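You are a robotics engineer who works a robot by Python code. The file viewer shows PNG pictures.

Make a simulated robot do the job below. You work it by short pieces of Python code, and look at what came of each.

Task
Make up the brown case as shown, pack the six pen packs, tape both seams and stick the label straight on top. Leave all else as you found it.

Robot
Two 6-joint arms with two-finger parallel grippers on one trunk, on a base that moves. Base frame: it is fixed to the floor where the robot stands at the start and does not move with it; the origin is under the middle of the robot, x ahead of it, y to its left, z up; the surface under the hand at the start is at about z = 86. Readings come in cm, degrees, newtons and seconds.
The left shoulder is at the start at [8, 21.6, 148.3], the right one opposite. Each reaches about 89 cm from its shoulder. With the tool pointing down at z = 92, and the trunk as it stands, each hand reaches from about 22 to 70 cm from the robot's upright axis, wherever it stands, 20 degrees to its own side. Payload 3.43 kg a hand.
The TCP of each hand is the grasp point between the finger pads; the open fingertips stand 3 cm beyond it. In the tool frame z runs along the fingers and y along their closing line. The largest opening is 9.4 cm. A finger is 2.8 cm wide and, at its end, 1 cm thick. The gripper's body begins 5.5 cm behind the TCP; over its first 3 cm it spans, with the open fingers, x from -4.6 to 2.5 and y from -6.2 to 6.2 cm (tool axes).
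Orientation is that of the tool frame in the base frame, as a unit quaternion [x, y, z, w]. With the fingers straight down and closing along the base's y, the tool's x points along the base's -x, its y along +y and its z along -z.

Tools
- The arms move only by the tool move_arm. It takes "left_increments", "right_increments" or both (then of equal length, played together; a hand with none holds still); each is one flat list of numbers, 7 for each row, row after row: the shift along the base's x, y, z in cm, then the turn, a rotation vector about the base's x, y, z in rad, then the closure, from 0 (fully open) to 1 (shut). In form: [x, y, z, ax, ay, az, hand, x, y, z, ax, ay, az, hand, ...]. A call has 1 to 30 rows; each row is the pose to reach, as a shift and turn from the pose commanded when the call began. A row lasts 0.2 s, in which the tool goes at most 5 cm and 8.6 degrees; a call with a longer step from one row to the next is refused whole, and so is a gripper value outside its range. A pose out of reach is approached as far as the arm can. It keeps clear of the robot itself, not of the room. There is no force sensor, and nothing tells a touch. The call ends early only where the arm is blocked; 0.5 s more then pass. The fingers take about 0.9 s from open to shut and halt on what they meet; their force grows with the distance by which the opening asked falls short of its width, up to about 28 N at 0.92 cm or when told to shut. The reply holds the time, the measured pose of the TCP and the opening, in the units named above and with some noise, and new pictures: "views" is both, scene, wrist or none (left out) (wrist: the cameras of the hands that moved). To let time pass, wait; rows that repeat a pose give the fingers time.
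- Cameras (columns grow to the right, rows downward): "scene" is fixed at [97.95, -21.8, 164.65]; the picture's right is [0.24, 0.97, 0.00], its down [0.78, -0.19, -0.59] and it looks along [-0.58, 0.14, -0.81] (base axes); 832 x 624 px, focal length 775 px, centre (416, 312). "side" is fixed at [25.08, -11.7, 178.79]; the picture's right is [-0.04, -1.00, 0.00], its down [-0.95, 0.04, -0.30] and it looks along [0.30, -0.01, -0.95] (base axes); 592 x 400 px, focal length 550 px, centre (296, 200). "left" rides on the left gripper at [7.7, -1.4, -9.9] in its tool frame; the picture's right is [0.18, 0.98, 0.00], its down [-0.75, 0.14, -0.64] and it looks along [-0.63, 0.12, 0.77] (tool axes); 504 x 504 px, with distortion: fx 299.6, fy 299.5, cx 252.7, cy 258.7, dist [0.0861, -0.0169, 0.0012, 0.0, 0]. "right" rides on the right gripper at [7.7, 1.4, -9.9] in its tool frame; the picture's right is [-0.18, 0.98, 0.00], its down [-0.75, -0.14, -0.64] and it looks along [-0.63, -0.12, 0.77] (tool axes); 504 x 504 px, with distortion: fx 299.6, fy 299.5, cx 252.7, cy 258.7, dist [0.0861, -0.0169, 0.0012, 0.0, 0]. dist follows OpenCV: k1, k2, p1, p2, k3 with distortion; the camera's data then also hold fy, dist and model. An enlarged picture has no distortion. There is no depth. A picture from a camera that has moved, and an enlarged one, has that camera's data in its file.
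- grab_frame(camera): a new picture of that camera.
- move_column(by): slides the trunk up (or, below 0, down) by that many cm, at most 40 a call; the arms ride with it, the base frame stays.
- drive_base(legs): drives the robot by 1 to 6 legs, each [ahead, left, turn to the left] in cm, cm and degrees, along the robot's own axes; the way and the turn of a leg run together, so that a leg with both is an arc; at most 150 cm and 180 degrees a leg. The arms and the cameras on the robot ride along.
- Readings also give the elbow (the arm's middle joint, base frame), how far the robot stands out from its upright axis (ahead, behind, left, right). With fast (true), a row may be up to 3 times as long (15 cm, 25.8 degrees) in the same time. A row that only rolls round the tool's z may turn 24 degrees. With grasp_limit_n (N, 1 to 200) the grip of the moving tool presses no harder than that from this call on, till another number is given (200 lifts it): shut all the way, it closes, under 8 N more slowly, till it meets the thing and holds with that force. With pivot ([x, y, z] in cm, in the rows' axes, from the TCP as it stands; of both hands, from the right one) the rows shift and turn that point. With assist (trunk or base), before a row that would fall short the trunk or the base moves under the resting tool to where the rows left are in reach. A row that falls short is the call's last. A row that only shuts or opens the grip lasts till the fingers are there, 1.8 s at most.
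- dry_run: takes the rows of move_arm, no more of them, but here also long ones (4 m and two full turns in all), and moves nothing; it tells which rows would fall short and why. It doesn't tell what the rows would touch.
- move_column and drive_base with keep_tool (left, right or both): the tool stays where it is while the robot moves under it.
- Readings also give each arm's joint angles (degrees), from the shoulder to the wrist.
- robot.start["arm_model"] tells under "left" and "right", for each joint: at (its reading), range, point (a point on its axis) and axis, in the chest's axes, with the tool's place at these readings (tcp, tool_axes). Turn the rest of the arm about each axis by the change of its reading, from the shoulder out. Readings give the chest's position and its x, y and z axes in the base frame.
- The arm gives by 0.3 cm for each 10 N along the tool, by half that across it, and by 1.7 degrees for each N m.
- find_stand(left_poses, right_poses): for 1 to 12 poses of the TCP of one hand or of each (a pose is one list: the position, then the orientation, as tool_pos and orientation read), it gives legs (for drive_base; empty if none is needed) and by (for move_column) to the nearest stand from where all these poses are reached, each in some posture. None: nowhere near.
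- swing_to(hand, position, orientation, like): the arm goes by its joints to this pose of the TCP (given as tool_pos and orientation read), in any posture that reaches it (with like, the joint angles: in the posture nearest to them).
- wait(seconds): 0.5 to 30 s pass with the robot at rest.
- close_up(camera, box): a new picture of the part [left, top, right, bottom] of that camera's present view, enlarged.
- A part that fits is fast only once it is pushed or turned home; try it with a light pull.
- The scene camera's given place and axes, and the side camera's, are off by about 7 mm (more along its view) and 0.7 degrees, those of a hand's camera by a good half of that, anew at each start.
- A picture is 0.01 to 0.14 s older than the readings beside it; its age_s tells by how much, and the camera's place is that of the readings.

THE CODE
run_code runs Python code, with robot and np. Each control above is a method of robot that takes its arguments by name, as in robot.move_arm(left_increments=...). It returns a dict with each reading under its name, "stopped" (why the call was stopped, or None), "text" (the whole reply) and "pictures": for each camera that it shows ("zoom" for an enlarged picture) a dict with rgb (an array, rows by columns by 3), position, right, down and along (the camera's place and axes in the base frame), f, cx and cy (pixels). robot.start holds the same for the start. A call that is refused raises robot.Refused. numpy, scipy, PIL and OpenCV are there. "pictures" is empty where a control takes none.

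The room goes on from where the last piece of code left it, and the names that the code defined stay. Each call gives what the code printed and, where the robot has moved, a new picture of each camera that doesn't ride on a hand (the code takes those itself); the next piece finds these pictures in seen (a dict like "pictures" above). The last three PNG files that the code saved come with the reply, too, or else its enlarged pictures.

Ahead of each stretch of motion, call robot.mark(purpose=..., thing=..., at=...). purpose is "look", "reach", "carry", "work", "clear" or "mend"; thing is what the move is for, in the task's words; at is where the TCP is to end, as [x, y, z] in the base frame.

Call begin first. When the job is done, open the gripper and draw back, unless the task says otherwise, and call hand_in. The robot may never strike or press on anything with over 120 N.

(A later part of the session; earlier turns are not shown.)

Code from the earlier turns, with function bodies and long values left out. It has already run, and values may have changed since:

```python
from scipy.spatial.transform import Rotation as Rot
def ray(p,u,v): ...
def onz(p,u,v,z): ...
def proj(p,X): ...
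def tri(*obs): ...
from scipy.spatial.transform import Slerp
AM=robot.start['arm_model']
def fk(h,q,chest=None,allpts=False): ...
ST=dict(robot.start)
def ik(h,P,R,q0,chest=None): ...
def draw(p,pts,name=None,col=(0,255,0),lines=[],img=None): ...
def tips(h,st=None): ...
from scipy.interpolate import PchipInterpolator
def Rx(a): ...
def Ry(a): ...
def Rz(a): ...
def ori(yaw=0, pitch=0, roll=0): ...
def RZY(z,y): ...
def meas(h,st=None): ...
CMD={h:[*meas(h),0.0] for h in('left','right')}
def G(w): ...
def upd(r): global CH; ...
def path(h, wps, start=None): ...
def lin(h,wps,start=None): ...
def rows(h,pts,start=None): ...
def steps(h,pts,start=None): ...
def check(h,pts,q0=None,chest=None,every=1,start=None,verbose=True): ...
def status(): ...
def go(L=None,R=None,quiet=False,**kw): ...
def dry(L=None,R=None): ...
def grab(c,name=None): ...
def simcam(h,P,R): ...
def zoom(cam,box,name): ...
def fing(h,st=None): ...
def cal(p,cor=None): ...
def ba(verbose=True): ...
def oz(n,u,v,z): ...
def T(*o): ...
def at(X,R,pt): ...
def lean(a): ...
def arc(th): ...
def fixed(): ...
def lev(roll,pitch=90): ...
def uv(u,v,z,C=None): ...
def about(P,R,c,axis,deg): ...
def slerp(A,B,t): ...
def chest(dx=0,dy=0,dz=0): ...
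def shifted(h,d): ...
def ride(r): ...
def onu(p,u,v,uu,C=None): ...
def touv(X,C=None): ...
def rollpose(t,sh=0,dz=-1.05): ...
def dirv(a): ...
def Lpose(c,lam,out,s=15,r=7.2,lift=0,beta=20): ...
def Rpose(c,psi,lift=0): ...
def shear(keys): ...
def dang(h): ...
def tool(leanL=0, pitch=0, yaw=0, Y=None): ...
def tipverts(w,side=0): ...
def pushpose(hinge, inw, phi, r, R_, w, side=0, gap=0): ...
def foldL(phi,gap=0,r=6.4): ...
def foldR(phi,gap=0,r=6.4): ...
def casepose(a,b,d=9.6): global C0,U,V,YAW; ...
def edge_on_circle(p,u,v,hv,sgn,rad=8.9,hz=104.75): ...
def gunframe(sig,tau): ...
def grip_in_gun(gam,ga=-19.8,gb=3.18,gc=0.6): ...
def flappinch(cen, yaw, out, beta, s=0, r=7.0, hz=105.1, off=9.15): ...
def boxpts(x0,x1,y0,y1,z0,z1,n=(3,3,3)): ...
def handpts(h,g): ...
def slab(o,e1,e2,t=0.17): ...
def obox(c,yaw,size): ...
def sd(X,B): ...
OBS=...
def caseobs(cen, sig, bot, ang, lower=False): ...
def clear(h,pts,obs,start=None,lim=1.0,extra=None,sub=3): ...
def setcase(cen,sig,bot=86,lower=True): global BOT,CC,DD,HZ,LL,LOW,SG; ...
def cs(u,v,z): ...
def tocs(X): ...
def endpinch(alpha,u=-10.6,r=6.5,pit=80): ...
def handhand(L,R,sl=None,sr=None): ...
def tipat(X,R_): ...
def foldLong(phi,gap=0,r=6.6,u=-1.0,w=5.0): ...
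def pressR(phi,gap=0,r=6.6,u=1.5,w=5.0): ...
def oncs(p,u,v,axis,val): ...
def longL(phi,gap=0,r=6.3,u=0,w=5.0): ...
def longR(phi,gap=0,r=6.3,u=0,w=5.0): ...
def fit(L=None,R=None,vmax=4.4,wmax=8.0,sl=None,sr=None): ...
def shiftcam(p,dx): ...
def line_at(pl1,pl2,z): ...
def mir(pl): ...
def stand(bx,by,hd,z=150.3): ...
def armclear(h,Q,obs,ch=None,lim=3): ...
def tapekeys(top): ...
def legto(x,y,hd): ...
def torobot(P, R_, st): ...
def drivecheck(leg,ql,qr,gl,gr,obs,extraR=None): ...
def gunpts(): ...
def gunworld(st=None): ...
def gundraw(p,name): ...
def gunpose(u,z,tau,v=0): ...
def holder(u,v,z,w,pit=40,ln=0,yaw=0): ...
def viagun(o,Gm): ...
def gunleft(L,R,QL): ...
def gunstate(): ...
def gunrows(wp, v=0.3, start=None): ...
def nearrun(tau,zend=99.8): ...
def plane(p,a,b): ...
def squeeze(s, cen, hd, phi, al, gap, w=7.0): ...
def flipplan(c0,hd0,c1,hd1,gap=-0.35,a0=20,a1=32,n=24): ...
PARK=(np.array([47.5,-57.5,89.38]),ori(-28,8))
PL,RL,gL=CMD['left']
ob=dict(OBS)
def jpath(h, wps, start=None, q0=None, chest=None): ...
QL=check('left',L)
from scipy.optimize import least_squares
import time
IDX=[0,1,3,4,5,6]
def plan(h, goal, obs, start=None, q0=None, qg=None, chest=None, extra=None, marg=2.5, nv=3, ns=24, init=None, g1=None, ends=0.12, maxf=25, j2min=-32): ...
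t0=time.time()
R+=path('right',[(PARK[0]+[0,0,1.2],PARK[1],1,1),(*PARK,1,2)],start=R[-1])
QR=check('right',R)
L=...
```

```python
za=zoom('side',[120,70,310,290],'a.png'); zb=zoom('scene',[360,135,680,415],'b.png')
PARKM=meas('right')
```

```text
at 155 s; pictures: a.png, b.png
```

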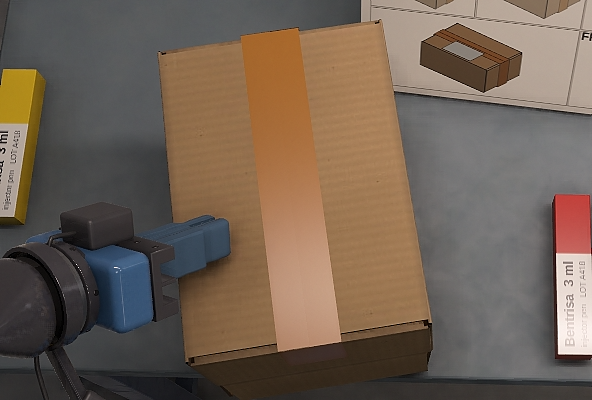

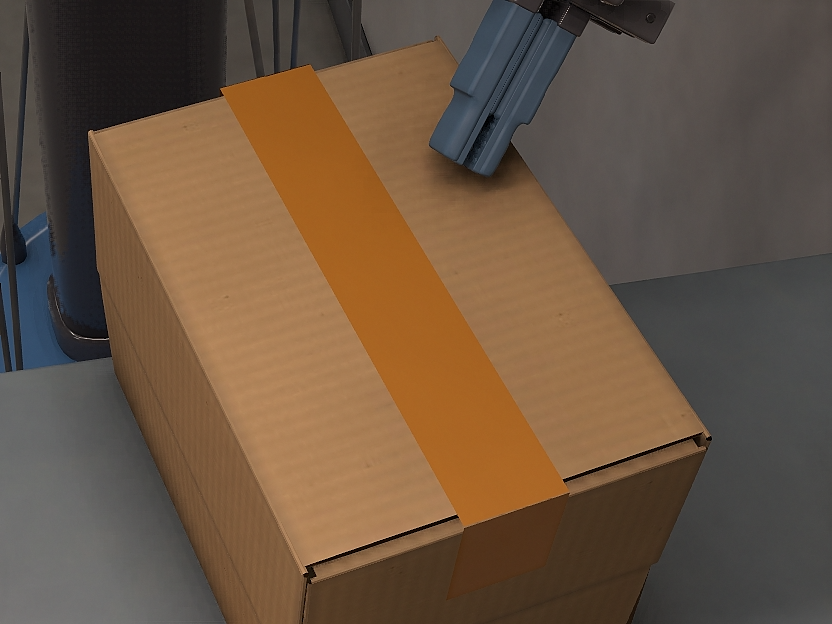

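```python
def rect(cor):
    for k,v in cor.items():print(k,v)
    P={k:v[0] for k,v in cor.items()};d=(P['FL']+P['FR']-P['NL']-P['NR'])/2;e=(P['FL']+P['NL']-P['FR']-P['NR'])/2
    c=np.mean(list(P.values()),0);a=np.degrees(np.arctan2(d[1],d[0]));b=np.degrees(np.arctan2(e[1],e[0]))-90
    print('centre',c,'heading %.1f %.1f'%(a,b),'size %.2f %.2f'%(np.linalg.norm(d),np.linalg.norm(e)));return c,a
c,a=rect({'FL':T((za,158,52),(zb,712,437)),'FR':T((za,382,19),(zb,301,575)),'NR':T((za,432,322),(zb,88,131)),'NL':T((za,185,362),(zb,439,36))})
setcase(c[:2],a)
def flipplan(c0,hd0,c1,hd1,gap=-0.35,a0=20,a1=34):
    L=[];R=[];CS=[]
    key=np.array([[0,0,99.3,a0,0],[1,0,100.6,a0-1,0.03],[3,7,104.2,a0-7,.25],[6,26,106.6,3,.6],[10,56,106.8,0,.9],[14,88,105.8,0,1],[18,120,103.3,-5,1],[23,158,99.3,-22,1],[26,177,95.3,-a1+2,1],[27,180,93.8,-a1,1],[29,180,92.1,-a1,1]])
    F=PchipInterpolator(key[:,0],key[:,1:])
    for t in range(30):
        ph,z,al,k=F(t);m=np.clip(t/26,0,1);m=m*m*(3-2*m);c=np.r_[np.array(c0)*(1-m)+np.array(c1)*m,z];c[1]-=1.5*np.sin(np.pi*min(1,t/27))**2;hd=hd0*(1-k)+(hd1*m)*k
        L.append(squeeze(1,c,hd,ph,al,gap));R.append(squeeze(-1,c,hd,ph,al,gap));CS.append((c,hd,ph))
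    return L,R,CS
FL,FR,CS_=flipplan(CC[:2],SG,(54.5,-0.5),-3.5)
QL=check('left',FL,q0=[10,10,0,80,70,-90,-95],start=FL[0]);QR=check('right',FR,q0=[10,20,0,80,80,-80,-85],start=FR[0]);print(QL[0].round(),QR[0].round())
OBS['gun']=obox((52.5,-61.5,88.8),-28,(31,13,5.6))
armclear('left',QL,OBS,lim=2);armclear('right',QR,OBS,lim=2);clear('left',FL,OBS,start=FL[0],lim=2);clear('right',FR,OBS,start=FR[0],lim=2)
cb=boxpts(-13.3,13.3,-9.35,9.35,-13.35,6,(5,3,4));print({k:round(min(sd(cb@(Rz(h)@Ry(p)).T+c,OBS[k]).min() for c,h,p in CS_[2:-2]),1) for k in('table','card')})
```

```text
FL (array([ 65.08,   9.29, 105.2 ]), [0.02, 0.02])
FR (array([ 67.31,  -9.16, 105.23]), [0.06, 0.06])
NR (array([ 41.55, -12.24, 105.08]), [0.06, 0.06])
NL (array([ 39.31,   6.18, 105.06]), [0.09, 0.09])
centre [ 53.31  -1.48 105.14] heading 6.8 6.9 size 25.95 18.57
left n 30 step 1.8 8.6 bad [] 
  min [   9.    7.    0.   54.   54. -103.  -98.] max [ 13.  20.   0.  79.  88. -91.  73.] end [  9.  20.   0.  54.  54. -91.  70.]
right n 30 step 1.7 8.6 bad [] 
  min [  11.    7.    0.   56.   55. -110. -110.] max [ 18.  22.   0.  76.  87. -89.  78.] end [ 11.  13.   0.  64.  55. -89.  75.]
[ 12.   7.   0.  76.  69. -93. -98.] [  14.   22.    0.   56.   65. -104. -110.]
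   arm left {('fore', 'wall'): {19: 1.9, 20: 1.9, 21: 1.9}}
   arm right clear
   left ('wrist', 'wall') {20: 1.8, 21: 1.6, 22: 1.5, 23: 1.5, 24: 1.7, 25: 1.9}
   right clear
{'table': np.float64(1.8), 'card': np.float64(2.5)}
at 155 s; pictures: none, as the robot has not moved
```

```python
ob=dict(OBS);ob['case']=obox((*CC[:2],95.65),SG,(26.6,18.7,19.3))
c0=np.r_[CC[:2],99.3]
gL=squeeze(1,c0,SG,0,20,1.6);gR=squeeze(-1,c0,SG,0,20,1.6)
PL,RL,g_=CMD['left'];L0=[(PL+[0,.3,1.5],RL,g_)]
PR,RR,_=CMD['right'];R0=[(PR+[0,0,.2],RR,G(5.0)),(PR+[0,0,3],RR,G(5.5)),(PR+[-.3,.5,6.5],RR,G(6))]
L1=plan('left',gL,ob,start=L0[-1],qg=QL[0],marg=1.8,ends=.1)
R1=plan('right',gR,ob,start=R0[-1],qg=QR[0],marg=2.5,ends=.15)
n=len(R0)+len(R1)
def stretch(pts,n,start):
    a=[start]+list(pts);t=np.linspace(0,len(pts),n+1)[1:];Tt=np.arange(len(a))
    P=np.array([np.interp(t,Tt,[x[0][k] for x in a]) for k in range(3)]).T;Rs=Slerp(Tt,Rot.from_matrix([x[1] for x in a]))(t).as_matrix();g=np.interp(t,Tt,[x[2] for x in a])
    return [(P[i],Rs[i],float(g[i])) for i in range(n)]
m=max(n,len(L1)+1);L=L0+stretch(L1,m-1,L0[-1]);R=R0+stretch(R1,m-3,R0[-1])
check('left',L);check('right',R);clear('left',L,ob,lim=1.6);clear('right',R[2:],ob,start=R[1],lim=2);dry(L,R)
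print(np.round([r[0] for r in L],0).tolist());print(np.round([r[0] for r in R],0).tolist())
```

```text
plan left rows 11 short of margin {}
plan right rows 18 short of margin {}
left n 21 step 1.5 3.9 bad [] 
  min [ -9. -12.   0.  76.  30. -98. -99.] max [ 15.   7.   0. 127.  69. -78.  -1.] end [ 15.   7.   0.  76.  69. -95. -99.]
right n 21 step 3.5 7.4 bad [] 
  min [  16.   18.    0.   53.    2. -106. -111.] max [ 46.  23.   0.  80.  64. -74. -18.] end [  16.   23.    0.   53.   64. -106. -111.]
   left ('tip', 'case') {0: 0.1, 1: 1.3, 19: 1.6, 20: 1.5}
   left ('finger', 'case') {0: 1.1}
   left ('wrist', 'wall') {18: 1.5, 19: 1.0, 20: 0.6}
   right ('tip', 'gun') {0: -1.2, 1: 1.4}
   right ('finger', 'gun') {0: 0.8}
   right ('tip', 'case') {18: 1.5}
every row is in reach
[[47.0, 6.0, 110.0], [47.0, 6.0, 111.0], [47.0, 7.0, 111.0], [47.0, 7.0, 112.0], [47.0, 8.0, 112.0], [47.0, 9.0, 112.0], [47.0, 10.0, 112.0], [47.0, 10.0, 111.0], [47.0, 11.0, 110.0], [47.0, 12.0, 109.0], [46.0, 12.0, 108.0], [46.0, 13.0, 107.0], [46.0, 13.0, 106.0], [46.0, 13.0, 105.0], [46.0, 13.0, 104.0], [47.0, 13.0, 103.0], [48.0, 13.0, 102.0], [49.0, 13.0, 101.0], [50.0, 13.0, 101.0], [51.0, 13.0, 101.0], [52.0, 13.0, 100.0]]
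[[48.0, -58.0, 90.0], [48.0, -58.0, 92.0], [47.0, -57.0, 96.0], [49.0, -55.0, 97.0], [51.0, -53.0, 98.0], [52.0, -51.0, 99.0], [53.0, -49.0, 100.0], [54.0, -47.0, 100.0], [55.0, -44.0, 100.0], [55.0, -42.0, 100.0], [56.0, -39.0, 100.0], [56.0, -36.0, 100.0], [56.0, -34.0, 100.0], [57.0, -31.0, 101.0], [57.0, -29.0, 101.0], [57.0, -26.0, 101.0], [57.0, -24.0, 102.0], [57.0, -22.0, 101.0], [57.0, -20.0, 101.0], [56.0, -18.0, 101.0], [55.0, -16.0, 100.0]]
at 155 s; pictures: scene, side
```

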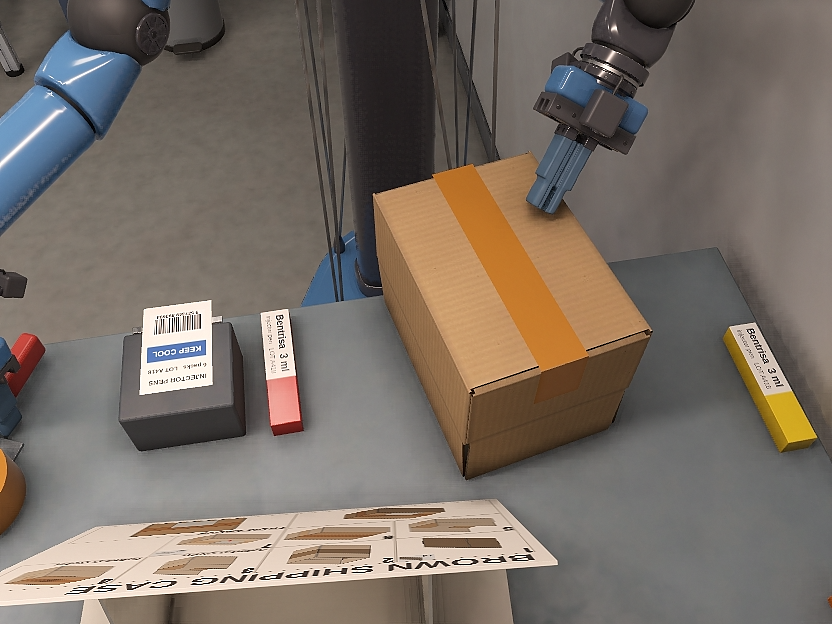

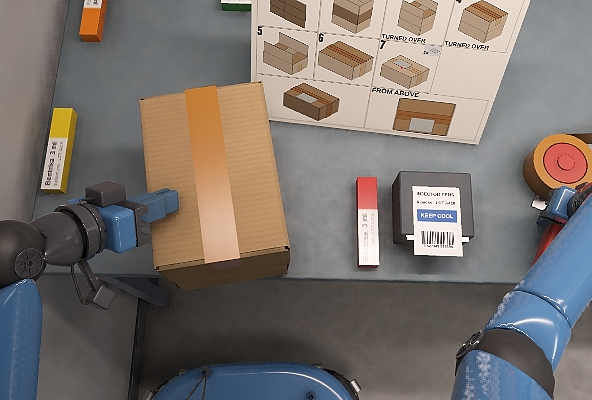

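```python
robot.mark(purpose='clear',thing='tape gun',at=list(map(float,PR+[0,0,6.5])))
go(None,[(PR,RR,G(5.0))],quiet=True)
L=[(p-LL*0.6*np.clip((i-14)/6,0,1),r,g) for i,(p,r,g) in enumerate(L)]
R=R[1:]+[R[-1]]
R=stretch(R[:-1],len(L),CMD['right'])
robot.mark(purpose='reach',thing='brown case, both long walls',at=list(map(float,R[-1][0])))
go(L,R); grab('left','l.png'); grab('right','r.png')
```

```text
left [ 51.98  11.79 100.14] err [ 0.29 -0.22 -0.26] ang 0.4 w 7.04 q [ 14.   7.   0.  76.  69. -94. -99.]
right [ 55.06 -15.8  100.31] err [ 0.05 -0.22 -0.09] ang 0.2 w 7.02 q [  17.   23.    0.   54.   64. -106. -112.]
t 160.9 chest [3.61, 0.06, 150.28]
at 161 s; pictures: scene, side, l.png, r.png
```

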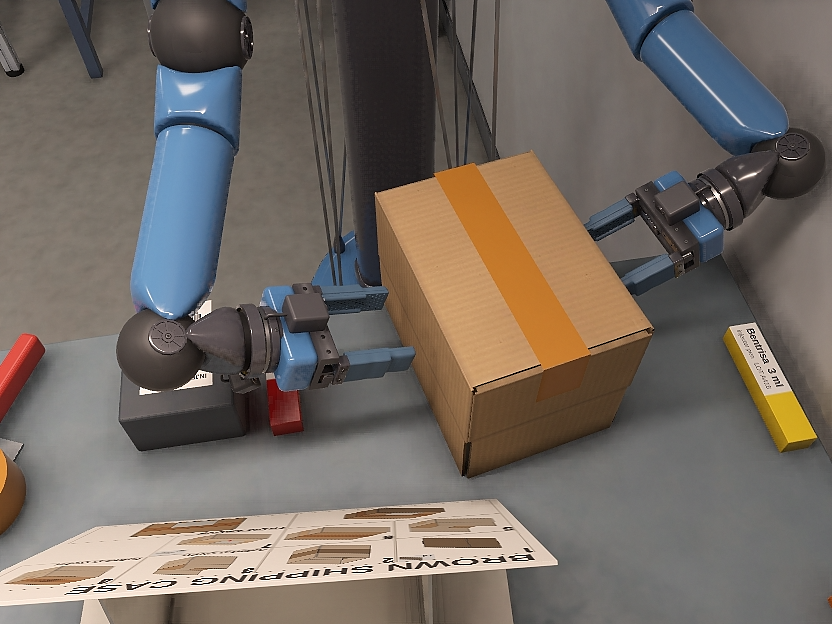

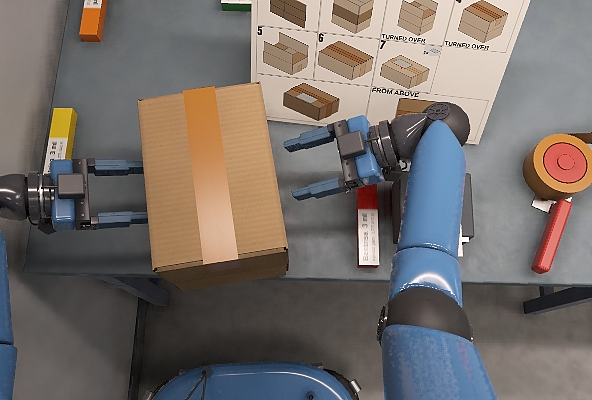

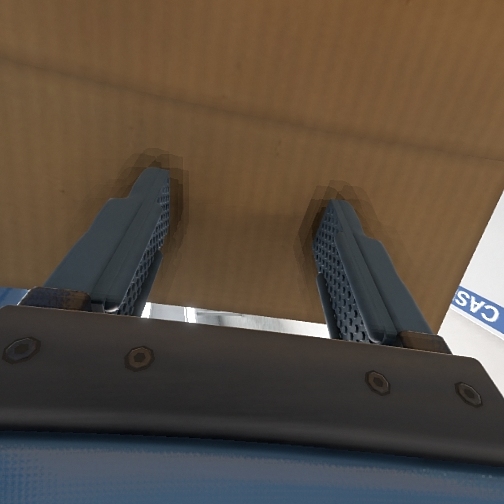

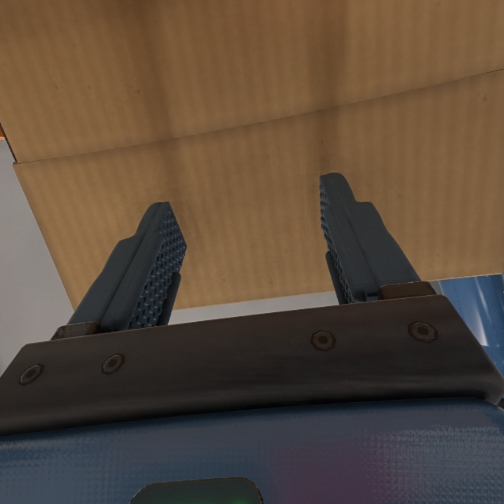

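```python
e0=[meas(h)[0]-CMD[h][0] for h in('left','right')]
L=path('left',[(*FL[0],3)]);R=path('right',[(*FR[0],3)])
robot.mark(purpose='reach',thing='brown case, squeezed between both hands',at=list(map(float,R[-1][0])))
go(L,R)
e1=[meas(h)[0]-CMD[h][0] for h in('left','right')];print([(b-a)@LL for a,b in zip(e0,e1)],dang('left'),dang('right'))
```

```text
left [ 52.03  10.78 100.29] err [ 0.18  0.11 -0.11] ang 0.2 w 7.04 q [ 12.   7.   0.  76.  69. -93. -98.]
right [ 54.96 -14.32 100.29] err [ 0.19 -0.68 -0.11] ang 0.3 w 7.02 q [  15.   22.    0.   56.   65. -105. -110.]
t 161.9 chest [3.67, -0.09, 150.19]
[np.float64(0.341243161891519), np.float64(-0.4686343301633842)] [ 0.08 -0.13 -0.12] [-0.06 -0.22 -0.17]
at 162 s; pictures: scene, side
```

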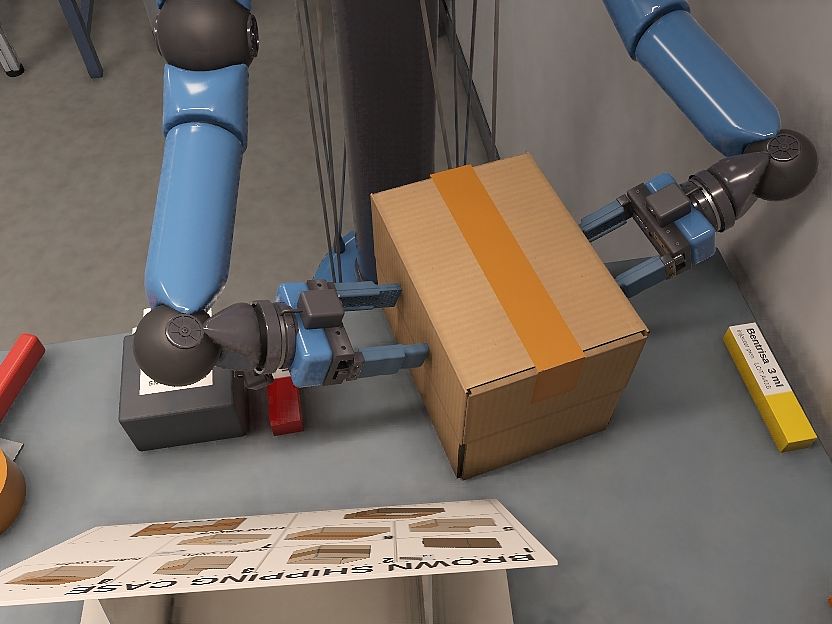

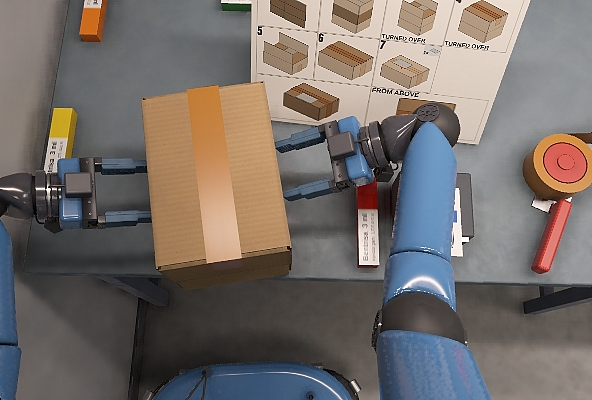

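```python
L,R=fit(FL[1:28],FR[1:28],wmax=8.3); print(len(L)); dry(L,R)
robot.mark(purpose='carry',thing='brown case, turned over onto its taped bottom',at=list(map(float,FR[-1][0])))
go(L,R)
```

```text
28
right hand would fall short: row 27, 28 (row 27: joint 6 at its end (1 is at the shoulder); short by 0.6 cm and 116.0 degrees; another posture of the arm reaches the last pose; with assist the robot looks for a place from which the rows are in reach)
left [55.53 11.88 95.65] err [ 0.29  0.21 -0.05] ang 0.3 w 7.05 q [  9.  19.   0.  60.  54. -94.  73.]
right [ 53.85 -13.45  95.44] err [ 0.09 -0.78 -0.26] ang 0.5 w 7.03 q [ 12.  12.   0.  69.  55. -92.  78.]
t 168.0 chest [3.64, -0.05, 150.19]
at 168 s; pictures: scene, side
```

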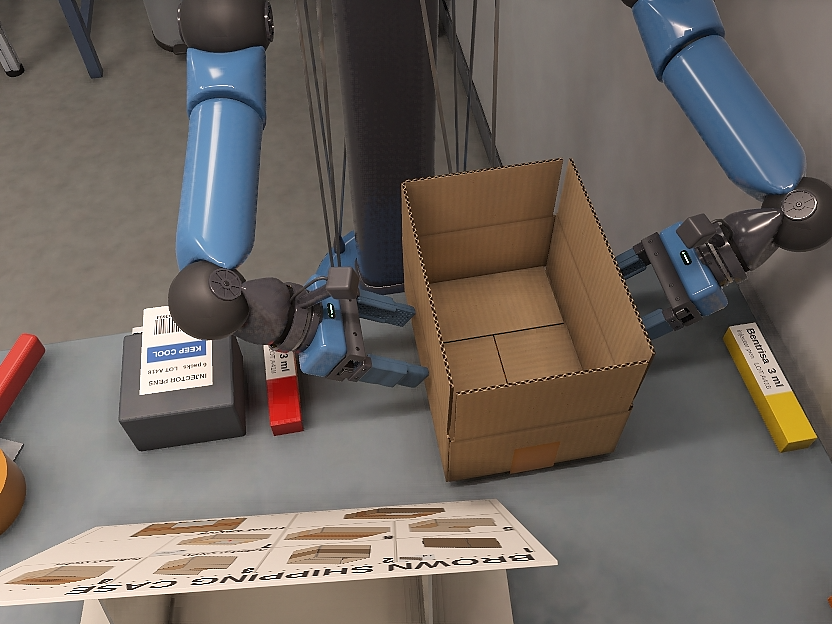

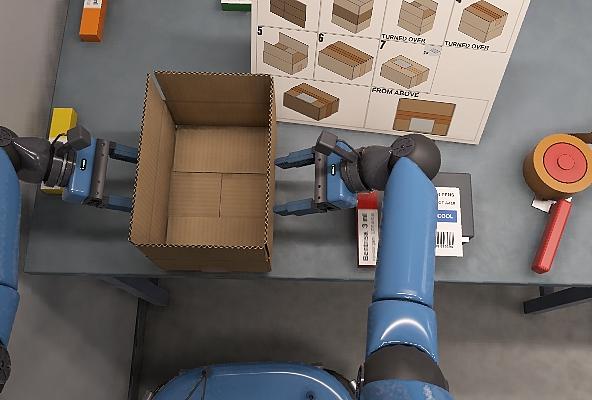

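```python
za=zoom('side',[110,60,300,280],'a.png'); zb=zoom('scene',[380,140,680,490],'b.png')
```

```text
at 168 s; pictures: a.png, b.png
```

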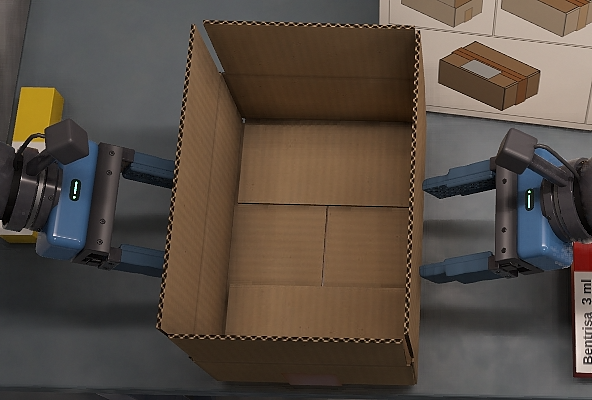

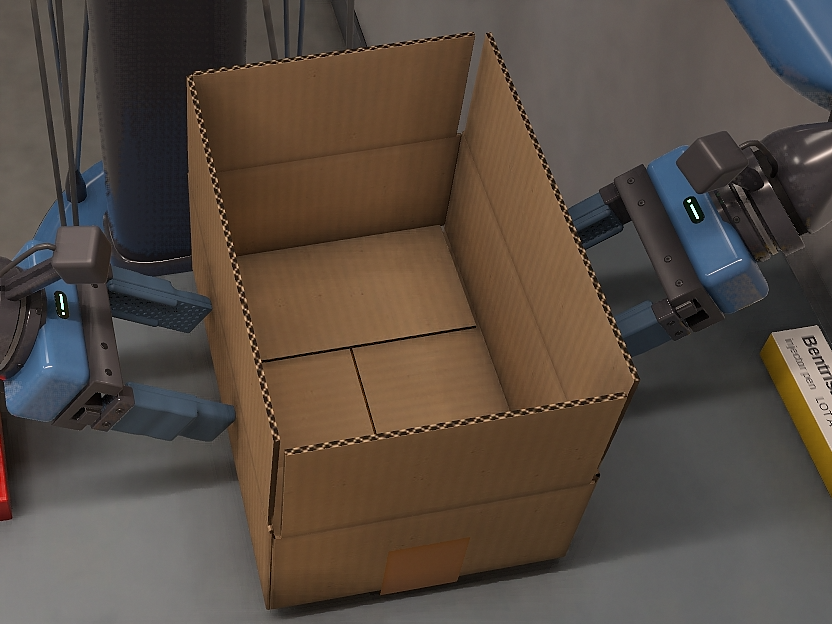

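```python
c,a=rect({'FL':T((za,194,26),(zb,636,380)),'FR':T((za,418,29),(zb,277,440)),'NR':T((za,406,338),(zb,190,77)),'NL':T((za,159,328),(zb,489,34))})
print('short far',T((za,204,22),(zb,624,396)),T((za,415,27),(zb,286,452)),'short near',T((za,168,335),(zb,473,35)))
```

```text
FL (array([ 68.17,   7.55, 106.76]), [0.03, 0.03])
FR (array([ 67.15, -10.68, 106.69]), [0.05, 0.05])
NR (array([ 41.65,  -8.95, 105.97]), [0.05, 0.05])
NL (array([ 43.06,   9.24, 106.6 ]), [0.04, 0.04])
centre [ 55.01  -0.71 106.51] heading -3.9 -3.8 size 25.37 18.25
short far (array([ 68.71,   6.8 , 106.4 ]), [0.07, 0.07]) (array([ 67.64, -10.39, 106.21]), [0.01, 0.01]) short near (array([ 42.57,   8.56, 106.25]), [0.14, 0.14])
at 168 s; pictures: none, as the robot has not moved
```

```python
S0=robot.start['pictures']['scene'];D0=robot.start['pictures']['side']
from PIL import Image
im=np.hstack([np.array(Image.fromarray(S0['rgb'][300:470,700:832]).resize((528,680),Image.BICUBIC)),np.array(Image.fromarray(S0['rgb'][295:465,220:352]).resize((528,680),Image.BICUBIC))]);Image.fromarray(im).save('a.png')
im=np.hstack([np.array(Image.fromarray(D0['rgb'][95:205,20:100]).resize((480,660),Image.BICUBIC)),np.array(Image.fromarray(D0['rgb'][165:275,330:410]).resize((480,660),Image.BICUBIC))]);Image.fromarray(im).save('b.png')
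```

```text
at 168 s; pictures: a.png, b.png
```

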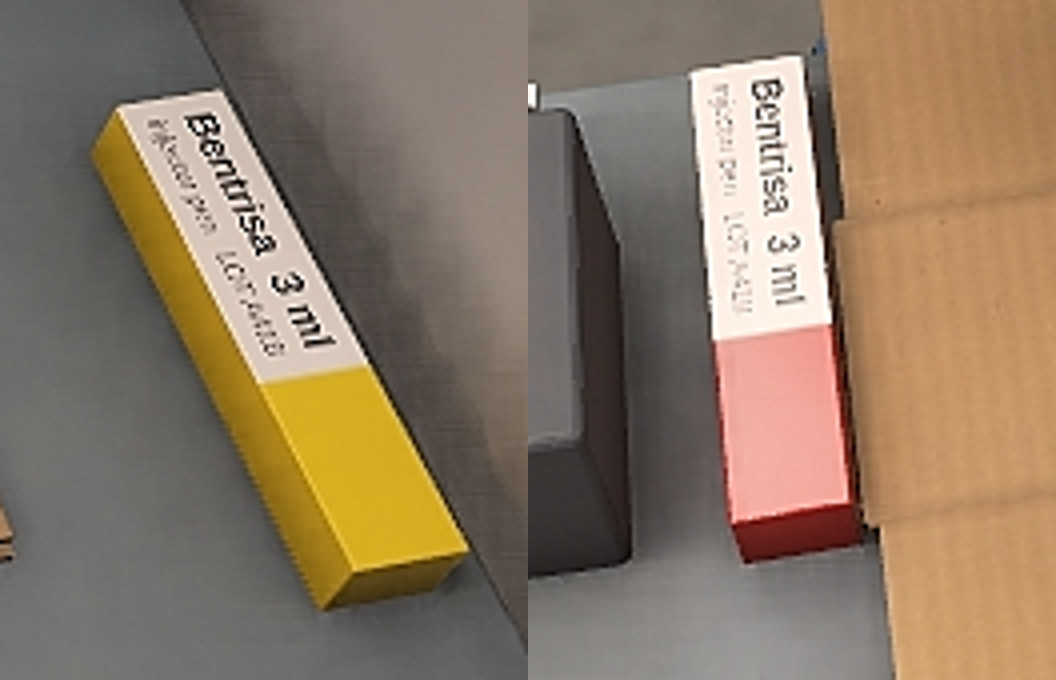

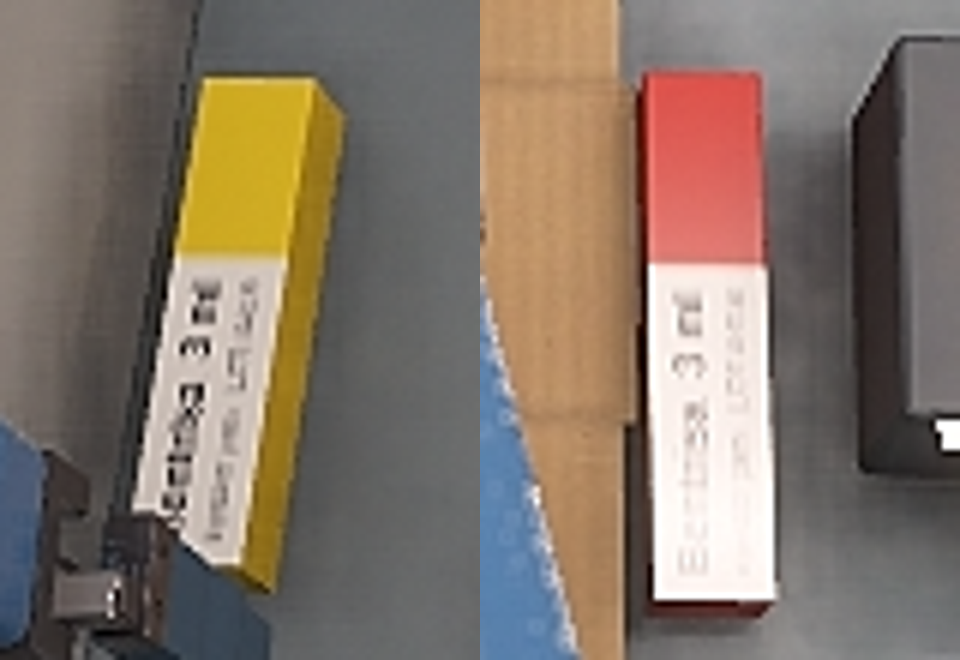

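```python
def s_(x,y,x0,y0,k):return (x0+(x+.5)/k-.5,y0+(y+.5)/k-.5)
print('yellow')
cy,ay=rect({'FL':T((S0,*s_(468,549,700,300,4)),(D0,*s_(203,77,20,95,6))),'FR':T((S0,*s_(353,572,700,300,4)),(D0,*s_(317,78,20,95,6))),'NR':T((S0,*s_(116,106,700,300,4)),(D0,*s_(241,563,20,95,6))),'NL':(oz(S0,*s_(220,89,700,300,4),88.4),0)})
print('red')
cr,ar=rect({'FL':T((S0,*s_(851-528,503,220,295,4)),(D0,*s_(643-480,72,330,165,6))),'FR':T((S0,*s_(730-528,521,220,295,4)),(D0,*s_(760-480,72,330,165,6))),'NR':T((S0,*s_(692-528,72,220,295,4)),(D0,*s_(776-480,599,330,165,6))),'NL':T((S0,*s_(802-528,56,220,295,4)),(D0,*s_(652-480,599,330,165,6)))})
print('disp left top far',T((S0,*s_(582-528,436,220,295,4)),(D0,*s_(898-480,38,330,165,6))))
```

```text
yellow
FL (array([72.87, 29.4 , 88.84]), [0.08, 0.08])
FR (array([72.72, 26.02, 88.8 ]), [0.05, 0.05])
NR (array([57.29, 26.97, 88.8 ]), [0.07, 0.07])
NL (array([57.25, 30.47, 88.4 ]), 0)
centre [65.03 28.22 88.71] heading -3.7 -0.9 size 15.56 3.45
red
FL (array([ 57.33, -24.48,  88.53]), [0.08, 0.08])
FR (array([ 57.14, -27.82,  88.65]), [0.04, 0.04])
NR (array([ 41.71, -26.91,  88.46]), [0.04, 0.04])
NL (array([ 41.87, -23.54,  88.39]), [0.09, 0.09])
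centre [ 49.51 -25.69  88.51] heading -3.4 -3.0 size 15.47 3.36
disp left top far (array([ 56.31, -30.89,  93.31]), [0.02, 0.02])
at 168 s; pictures: none, as the robot has not moved
```

```python
c1=np.array([54.5,-0.5,92.3]);hd=-3.5;lv=dirv(hd+90)
dn=[[squeeze(s,c1+[0,0,z],hd,180,-34,-.35) for z in(.8,.25,0)] for s in(1,-1)]
Lo=[squeeze(1,c1,hd,180,-34,.3),squeeze(1,c1+[0,0,1.2],hd,180,-37,1.2)]
Rp=[squeeze(-1,c1,hd,180,-34,.1)]*2
ob=dict(OBS);ob['case']=obox((55.25,2.8,95.65),-3.7,(26.6,25.7,19.3))
YG=(np.array([65.03,28.15,89.6])+2.3*dirv(-3.6),ori(-3.6,0)); RG=(np.array([49.5,-25.68,89.55])+2.3*dirv(-3.4),ori(-3.4,0))
ob1=dict(ob);ob1['case']=obox((55,-.7,95.65),-3.7,(26.6,18.7,19.3))
L1=plan('left',(YG[0]+[0,0,5],YG[1],G(5.2)),ob1,start=Lo[-1],qg=[-7,20,0,60,0,-80,5],marg=2.0,ends=.1)
clear('left',L1[-5:],{'case':ob['case']},start=L1[-6],lim=3)
push=[squeeze(-1,c1+lv*d,hd,180,-34,.0) for d in(.5,1.6,3,4.4,5.7,6.6,7.0)]+[squeeze(-1,c1+lv*7+[0,0,.5],hd,180,-34,2.0)]
ob2=dict(OBS);ob2['case']=obox((55.45,6.3,95.65),-3.7,(26.6,18.7,19.3))
R1=plan('right',(RG[0]+[0,0,7],RG[1],G(4.7)),ob2,start=push[-1],qg=[5,5,0,85,0,-90,0],marg=2.5,ends=.15)
print(np.round([r[0] for r in L1],0).tolist());print(np.round([r[0] for r in R1],0).tolist())
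clear('left',Lo+L1,ob1,start=dn[0][-1],lim=1.5);clear('right',push+R1+[(*RG,G(4.7))],OBS,start=Rp[-1],lim=1.5)
```

```text
plan left rows 14 short of margin {}
   left ('cam', 'case') {0: 2.5}
plan right rows 14 short of margin {}
[[56.0, 14.0, 95.0], [57.0, 15.0, 95.0], [58.0, 17.0, 94.0], [59.0, 18.0, 94.0], [60.0, 19.0, 94.0], [61.0, 20.0, 94.0], [61.0, 20.0, 94.0], [62.0, 21.0, 94.0], [63.0, 22.0, 94.0], [64.0, 24.0, 94.0], [65.0, 25.0, 94.0], [66.0, 26.0, 94.0], [66.0, 27.0, 94.0], [67.0, 28.0, 95.0]]
[[54.0, -10.0, 95.0], [54.0, -11.0, 95.0], [53.0, -13.0, 95.0], [53.0, -14.0, 95.0], [53.0, -15.0, 95.0], [53.0, -16.0, 95.0], [52.0, -17.0, 95.0], [52.0, -18.0, 95.0], [52.0, -19.0, 95.0], [52.0, -21.0, 95.0], [52.0, -22.0, 96.0], [52.0, -23.0, 96.0], [52.0, -24.0, 96.0], [52.0, -26.0, 97.0]]
   left ('tip', 'case') {0: -0.1, 1: 0.7}
   right ('tip', 'disp') {21: 1.2, 22: 1.1}
   right ('finger', 'disp') {22: 0.4}
   right ('tip', 'red') {22: 0.7}
   right ('tip', 'table') {22: 0.5}
   right ('finger', 'red') {22: 0.7}
at 168 s; pictures: none, as the robot has not moved
```

```python
robot.mark(purpose='carry',thing='brown case, set on its bottom',at=list(map(float,dn[1][-1][0])))
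La=Lo+L1; Ra=Rp+[Rp[-1]]*7+push+R1
for i in range(8,17):
    d=([0]+[.5,1.6,3,4.4,5.7,6.6,7.0,7.0])[i-8];B=obox((55+d*.06,-.7+d,95.65),-3.7,(26.6,18.7,19.3));l=La[min(i,len(La)-1)]
    print(round(sd(np.vstack(list(handpts('left',l[2]).values()))@l[1].T+l[0],B).min(),1),end=' ')
go(*dn)
robot.mark(purpose='reach',thing='yellow and red pen packs; case pushed left on the way',at=list(map(float,R1[-1][0])))
La,Ra=fit(La,Ra)
go(La,Ra); grab('left','l.png'); grab('right','r.png')
```

```text
7.0 7.4 7.5 7.4 7.4 7.5 7.6 8.3 8.3 left [55.5  11.83 94.17] err [ 0.26  0.16 -0.03] ang 0.4 w 7.05 q [  9.  20.   0.  55.  54. -92.  71.]
right [ 53.9  -13.35  94.25] err [ 0.14 -0.68  0.05] ang 0.3 w 7.03 q [ 12.  13.   0.  66.  55. -90.  76.]
t 169.0 chest [3.66, -0.04, 150.2]
left [67.44 27.88 94.51] err [ 0.11 -0.13 -0.09] ang 0.5 w 5.24 q [  6.  40.   0.  39.  -0. -79. -10.]
right [ 51.83 -26.19  96.29] err [ 0.03 -0.37 -0.26] ang 0.3 w 4.7 q [   7.    8.    0.   92.    0. -100.   -3.]
t 176.2 chest [3.62, -0.06, 150.19]
at 176 s; pictures: scene, side, l.png, r.png
```

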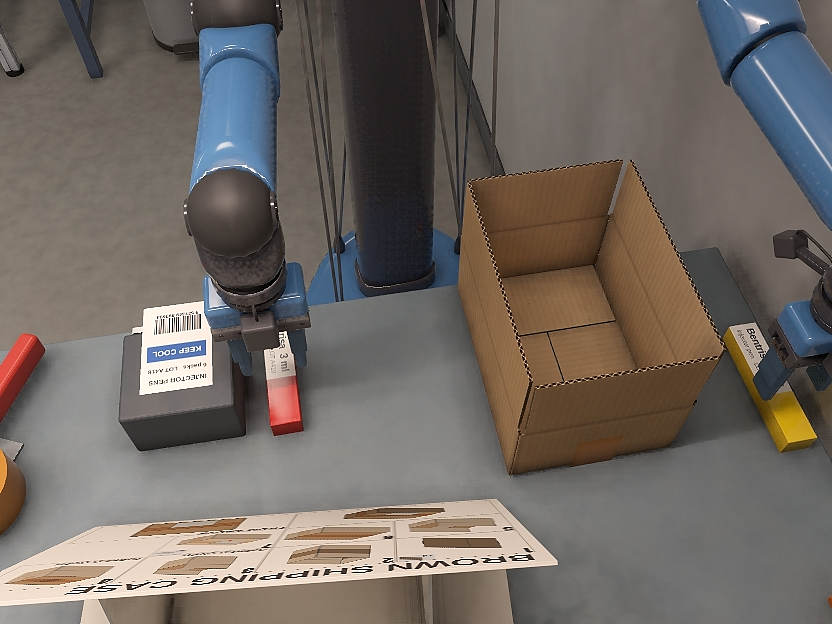

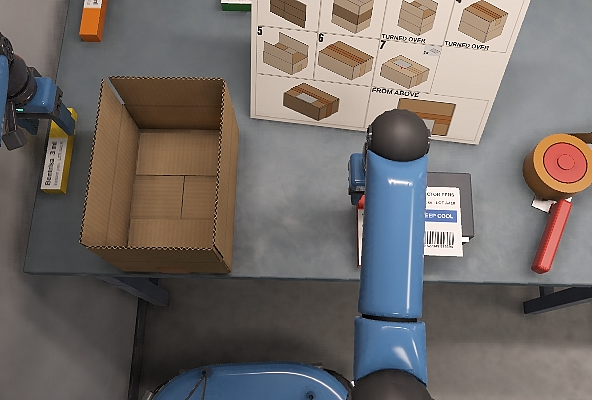

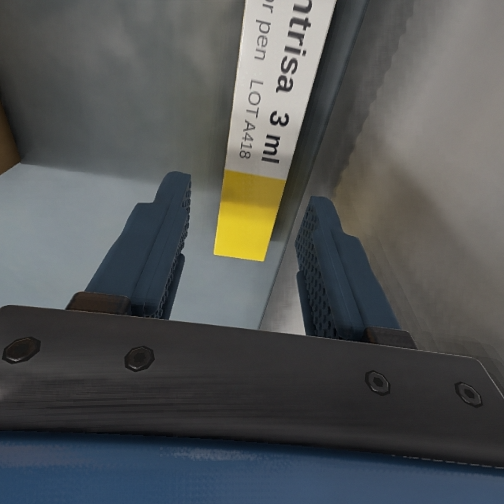

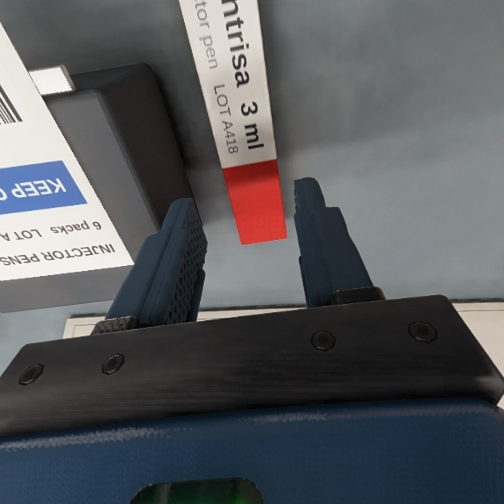

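```python
pl=grab('left');pr=grab('right')
print('yellow far end',oz(pl,214,255,88.55),oz(pl,265,261,88.55),'colour edge',oz(pl,225,170,88.55),oz(pl,286,179,88.55))
print('red far end',oz(pr,242,244,88.5),oz(pr,287,238,88.5),'colour edge',oz(pr,223,168,88.5),oz(pr,276,159,88.5))
za=zoom('side',[60,60,250,280],'a.png'); zb=zoom('scene',[440,140,740,490],'b.png')
```

```text
yellow far end [72.78 26.41 88.55] [72.87 29.76 88.55] colour edge [66.98 26.72 88.55] [67.07 29.99 88.55]
red far end [ 56.96 -28.06  88.5 ] [ 57.2  -24.78  88.5 ] colour edge [ 51.19 -27.71  88.5 ] [ 51.4  -24.49  88.5 ]
at 176 s; pictures: a.png, b.png
```

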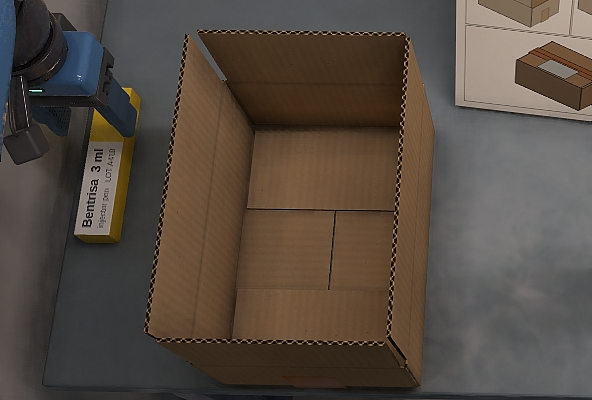

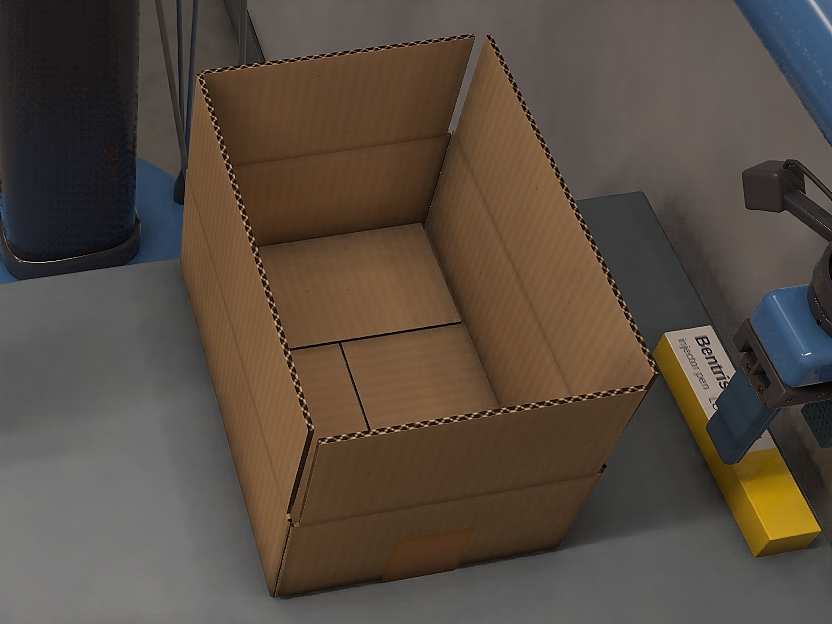

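```python
c,a=rect({'FL':T((za,187,36),(zb,655,372)),'FR':T((za,407,37),(zb,311,428)),'NR':T((za,389,338),(zb,200,74)),'NL':T((za,147,333),(zb,490,37))})
print('short far',T((za,199,32),(zb,644,388)),T((za,404,34),(zb,320,440)),'near',T((za,157,339),(zb,473,37)))
print('floor seam',T((za,335,211),(zb,0,0)) if 0 else '',oz(za,335,211,86.4),oz(za,330,289,86.66),oz(zb,341,342,86.4))
setcase(c[:2],a,lower=False)
L=path('left',[(YG[0]+[0,.3,.6],None,None,3),(YG[0]+[0,.3,0],None,None,1)]);R=path('right',[(RG[0]+[0,.22,.9],None,None,3),(RG[0]+[0,.22,.15],None,None,1)])
robot.mark(purpose='reach',thing='yellow and red pen packs',at=list(map(float,R[-1][0])))
go(L,R,quiet=True)
go([(*CMD['left'][:2],G(2.75))],[(*CMD['right'][:2],G(2.75))])
```

```text
FL (array([ 68.45,  14.84, 105.21]), [0.05, 0.05])
FR (array([ 67.47,  -3.41, 105.39]), [0.08, 0.08])
NR (array([ 42.18,  -1.84, 105.03]), [0.03, 0.03])
NL (array([ 43.39,  16.43, 105.  ]), [0.01, 0.01])
centre [ 55.37   6.5  105.16] heading -3.6 -3.4 size 25.23 18.29
short far (array([ 69.02,  14.03, 104.84]), [0.02, 0.02]) (array([ 68.01,  -3.09, 104.97]), [0.06, 0.06]) near (array([ 42.92,  15.64, 104.79]), [0.07, 0.07])
floor seam  [59.54  6.1  86.4 ] [51.52  6.39 86.66] [51.44  6.6  86.4 ]
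left [67.36 28.12 90.84] err [ 0.03 -0.19  1.24] ang 0.3 w 3.29 q [  6.  51.   0.  10.   0. -60. -10.]
right [ 51.81 -25.95  90.22] err [ 0.01 -0.35  0.52] ang 0.3 w 3.27 q [  6.   8.   0.  81.   0. -90.  -3.]
t 178.4 chest [3.65, -0.06, 150.16]
at 178 s; pictures: scene, side
```

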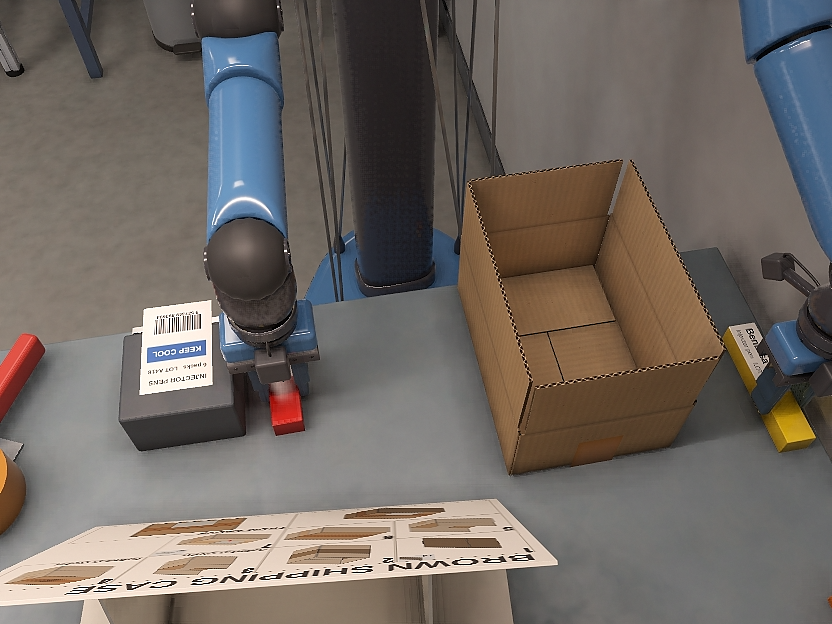

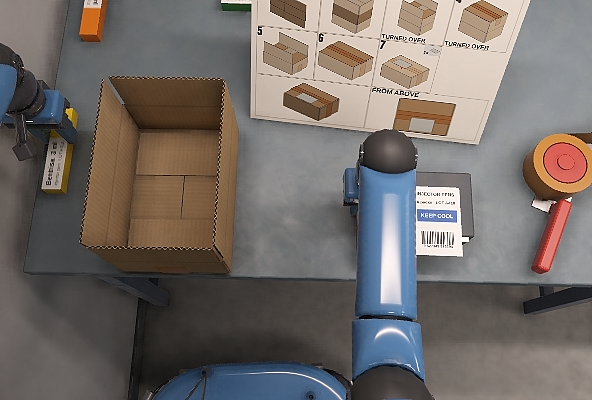

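```python
CMD['right'][0]=CMD['right'][0]+[0,0,.75]; CMD['left'][0]=CMD['left'][0]+[0,0,1.33]
_move=robot.move_arm
def go(L=None,R=None,quiet=False,**kw):
    n=max(len(L or []),len(R or [])); d={}
    for h,pts in(('left',L),('right',R)):
        if pts:
            pts=list(pts)+[pts[-1]]*(n-len(pts)); d[h]=pts
            s=steps(h,pts); assert s[0]<5.0 and s[1]<24,(h,s)
    k=int(np.ceil(n/30)); m=int(np.ceil(n/k))
    for i in range(0,n,m):
        a={h+'_increments':rows(h,p[i:i+m]) for h,p in d.items()}
        r=robot.move_arm(**a,**kw); upd(r)
        if r['stopped'] or 'short' in r['text']:
            print('STOPPED/SHORT',r['stopped']); print(r['text'][:1200])
            for h,p in d.items(): CMD[h]=[*meas(h),p[min(i+m,n)-1][2]]
            status(); return False
        for h,p in d.items(): CMD[h]=list(p[min(i+m,n)-1])
    if not quiet: status()
    return True
print(ST['text'] if 'text' in ST else ST.keys())
def armpts(h,q,ch):
    pp=fk(h,q,ch,True)[2];return np.r_[np.linspace(pp[1],pp[3],5),np.linspace(pp[3],pp[4],3),np.linspace(pp[4],pp[5],12)]
def needpitch(h,P,Rf,ch,q0):
    for pit in (0,3,6,9,12,15,18,22):
        q,e=ik(h,np.array(P),Ry(-pit)@Rf,q0,ch)
        if e<.1 and q[3]>14:return pit,q,round(float(sd(armpts(h,q,ch),OBS['card']).min()-4.3),1)
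    return 99,q,0
Rl=tool(0,0,90,Y=-4);Rn=tool(0,0,0,Y=-4);Rr=tool(0,0,-90,Y=-4)
for st in [(31,-9,0),(34,-9,0),(33,-9,-8),(33,-9,-15),(33,-14,0),(33,-14,-8),(33,-7,-5),(33,-20,0)]:
    ch=stand(*st,150.3);o=[]
    for nm,h,P,Rf,q0 in(('or','left',(98.5,23.9,89.7),Rn,[0,50,0,30,0,-70,0]),('gr','left',(95.9,-6.4,89.7),Rl,[15,50,0,30,0,-70,80]),('pu','left',(101.5,-9.7,89.7),Rl,[15,50,0,30,0,-70,80]),('bl','right',(96.7,-33,89.7),Rl,[0,50,0,30,0,-70,80])):
        p,q,c=needpitch(h,P,Rf,ch,q0);o.append((nm,p,int(q[3]),c))
    ins=[]
    for u in(5.8,0):
        qs=[ik('left',cs(u,2.3,z),Rl,[20,-20,0,130,0,-100,80],ch) for z in(110.5,101,91)]
        ins.append(([round(e,1) for q,e in qs],int(min(q[1] for q,e in qs)),int(max(q[3] for q,e in qs))))
    print(st,o,ins)
```

```text
time_s: 0.0
left_tool_pos: [51.28, 28.27, 99.59]
left_orientation: [0.0, 1.0, 0.0, 0.0]
left_grip_width: 9.4
left_joint angles: [8.9, 14.1, 0.0, 93.7, 0.0, -107.7, -8.9]
left_elbow: [19.88, 23.59, 114.23]
right_tool_pos: [47.93, -11.7, 103.05]
right_orientation: [0.0, 1.0, 0.0, 0.0]
right_grip_width: 9.38
right_joint angles: [-13.9, 11.0, 0.0, 104.3, 0.0, -115.2, 13.9]
right_elbow: [18.27, -19.03, 113.05]
trunk travel left (down, up): [-81.4, 2.6]
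robot x, y, heading: [0.17, -0.16, 0.1]
stands out: [55.9, 33.2, 34.5, 30.4]
chest position: [0.06, -0.12, 148.3]
chest axes: [[1.0, 0.0, -0.0002], [0.0, 1.0, 0.0], [0.0002, 0.0, 1.0]]
(31, -9, 0) [('or', 18, 21, 25.7), ('gr', 18, 26, -0.8), ('pu', 99, 12, 0), ('bl', 9, 26, -1.1)] [([4.1, 0.0, 0.0], -20, 141), ([3.0, 0.0, 0.0], -29, 146)]
(34, -9, 0) [('or', 9, 27, 25.3), ('gr', 6, 19, 0.9), ('pu', 99, 12, 0), ('bl', 0, 26, 0.2)] [([3.6, 0.0, 0.0], -25, 145), ([3.2, 0.0, 0.0], -35, 146)]
(33, -9, -8) [('or', 3, 23, 24.8), ('gr', 0, 24, 1.6), ('pu', 22, 19, -1.7), ('bl', 12, 24, -1.6)] [([3.1, 0.0, 0.0], -28, 146), ([3.9, 0.0, 0.0], -39, 146)]
(33, -9, -15) [('or', 0, 32, 23.7), ('gr', 0, 44, 1.0), ('pu', 12, 25, -0.1), ('bl', 99, 2, 0)] [([3.0, 0.0, 0.0], -33, 146), ([5.1, 0.0, 0.0], -44, 146)]
(33, -14, 0) [('or', 15, 19, 24.4), ('gr', 6, 27, 0.1), ('pu', 99, 12, 0), ('bl', 3, 26, -0.1)] [([3.7, 0.0, 0.0], -24, 144), ([3.1, 0.0, 0.0], -34, 146)]
(33, -14, -8) [('or', 9, 28, 23.2), ('gr', 0, 36, 0.4), ('pu', 15, 20, -0.8), ('bl', 12, 23, -1.4)] [([3.0, 0.0, 0.0], -28, 146), ([3.9, 0.0, 0.0], -39, 146)]
(33, -7, -5) [('or', 6, 28, 25.5), ('gr', 6, 25, 0.9), ('pu', 99, 12, 0), ('bl', 9, 26, -1.2)] [([3.4, 0.0, 0.0], -26, 145), ([3.4, 0.0, 0.0], -35, 146)]
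(33, -20, 0) [('or', 99, 12, 0), ('gr', 3, 29, -0.5), ('pu', 22, 21, -3.0), ('bl', 3, 16, 1.3)] [([3.9, 0.0, 0.0], -22, 143), ([3.0, 0.0, 0.0], -30, 146)]
at 178 s; pictures: none, as the robot has not moved
```

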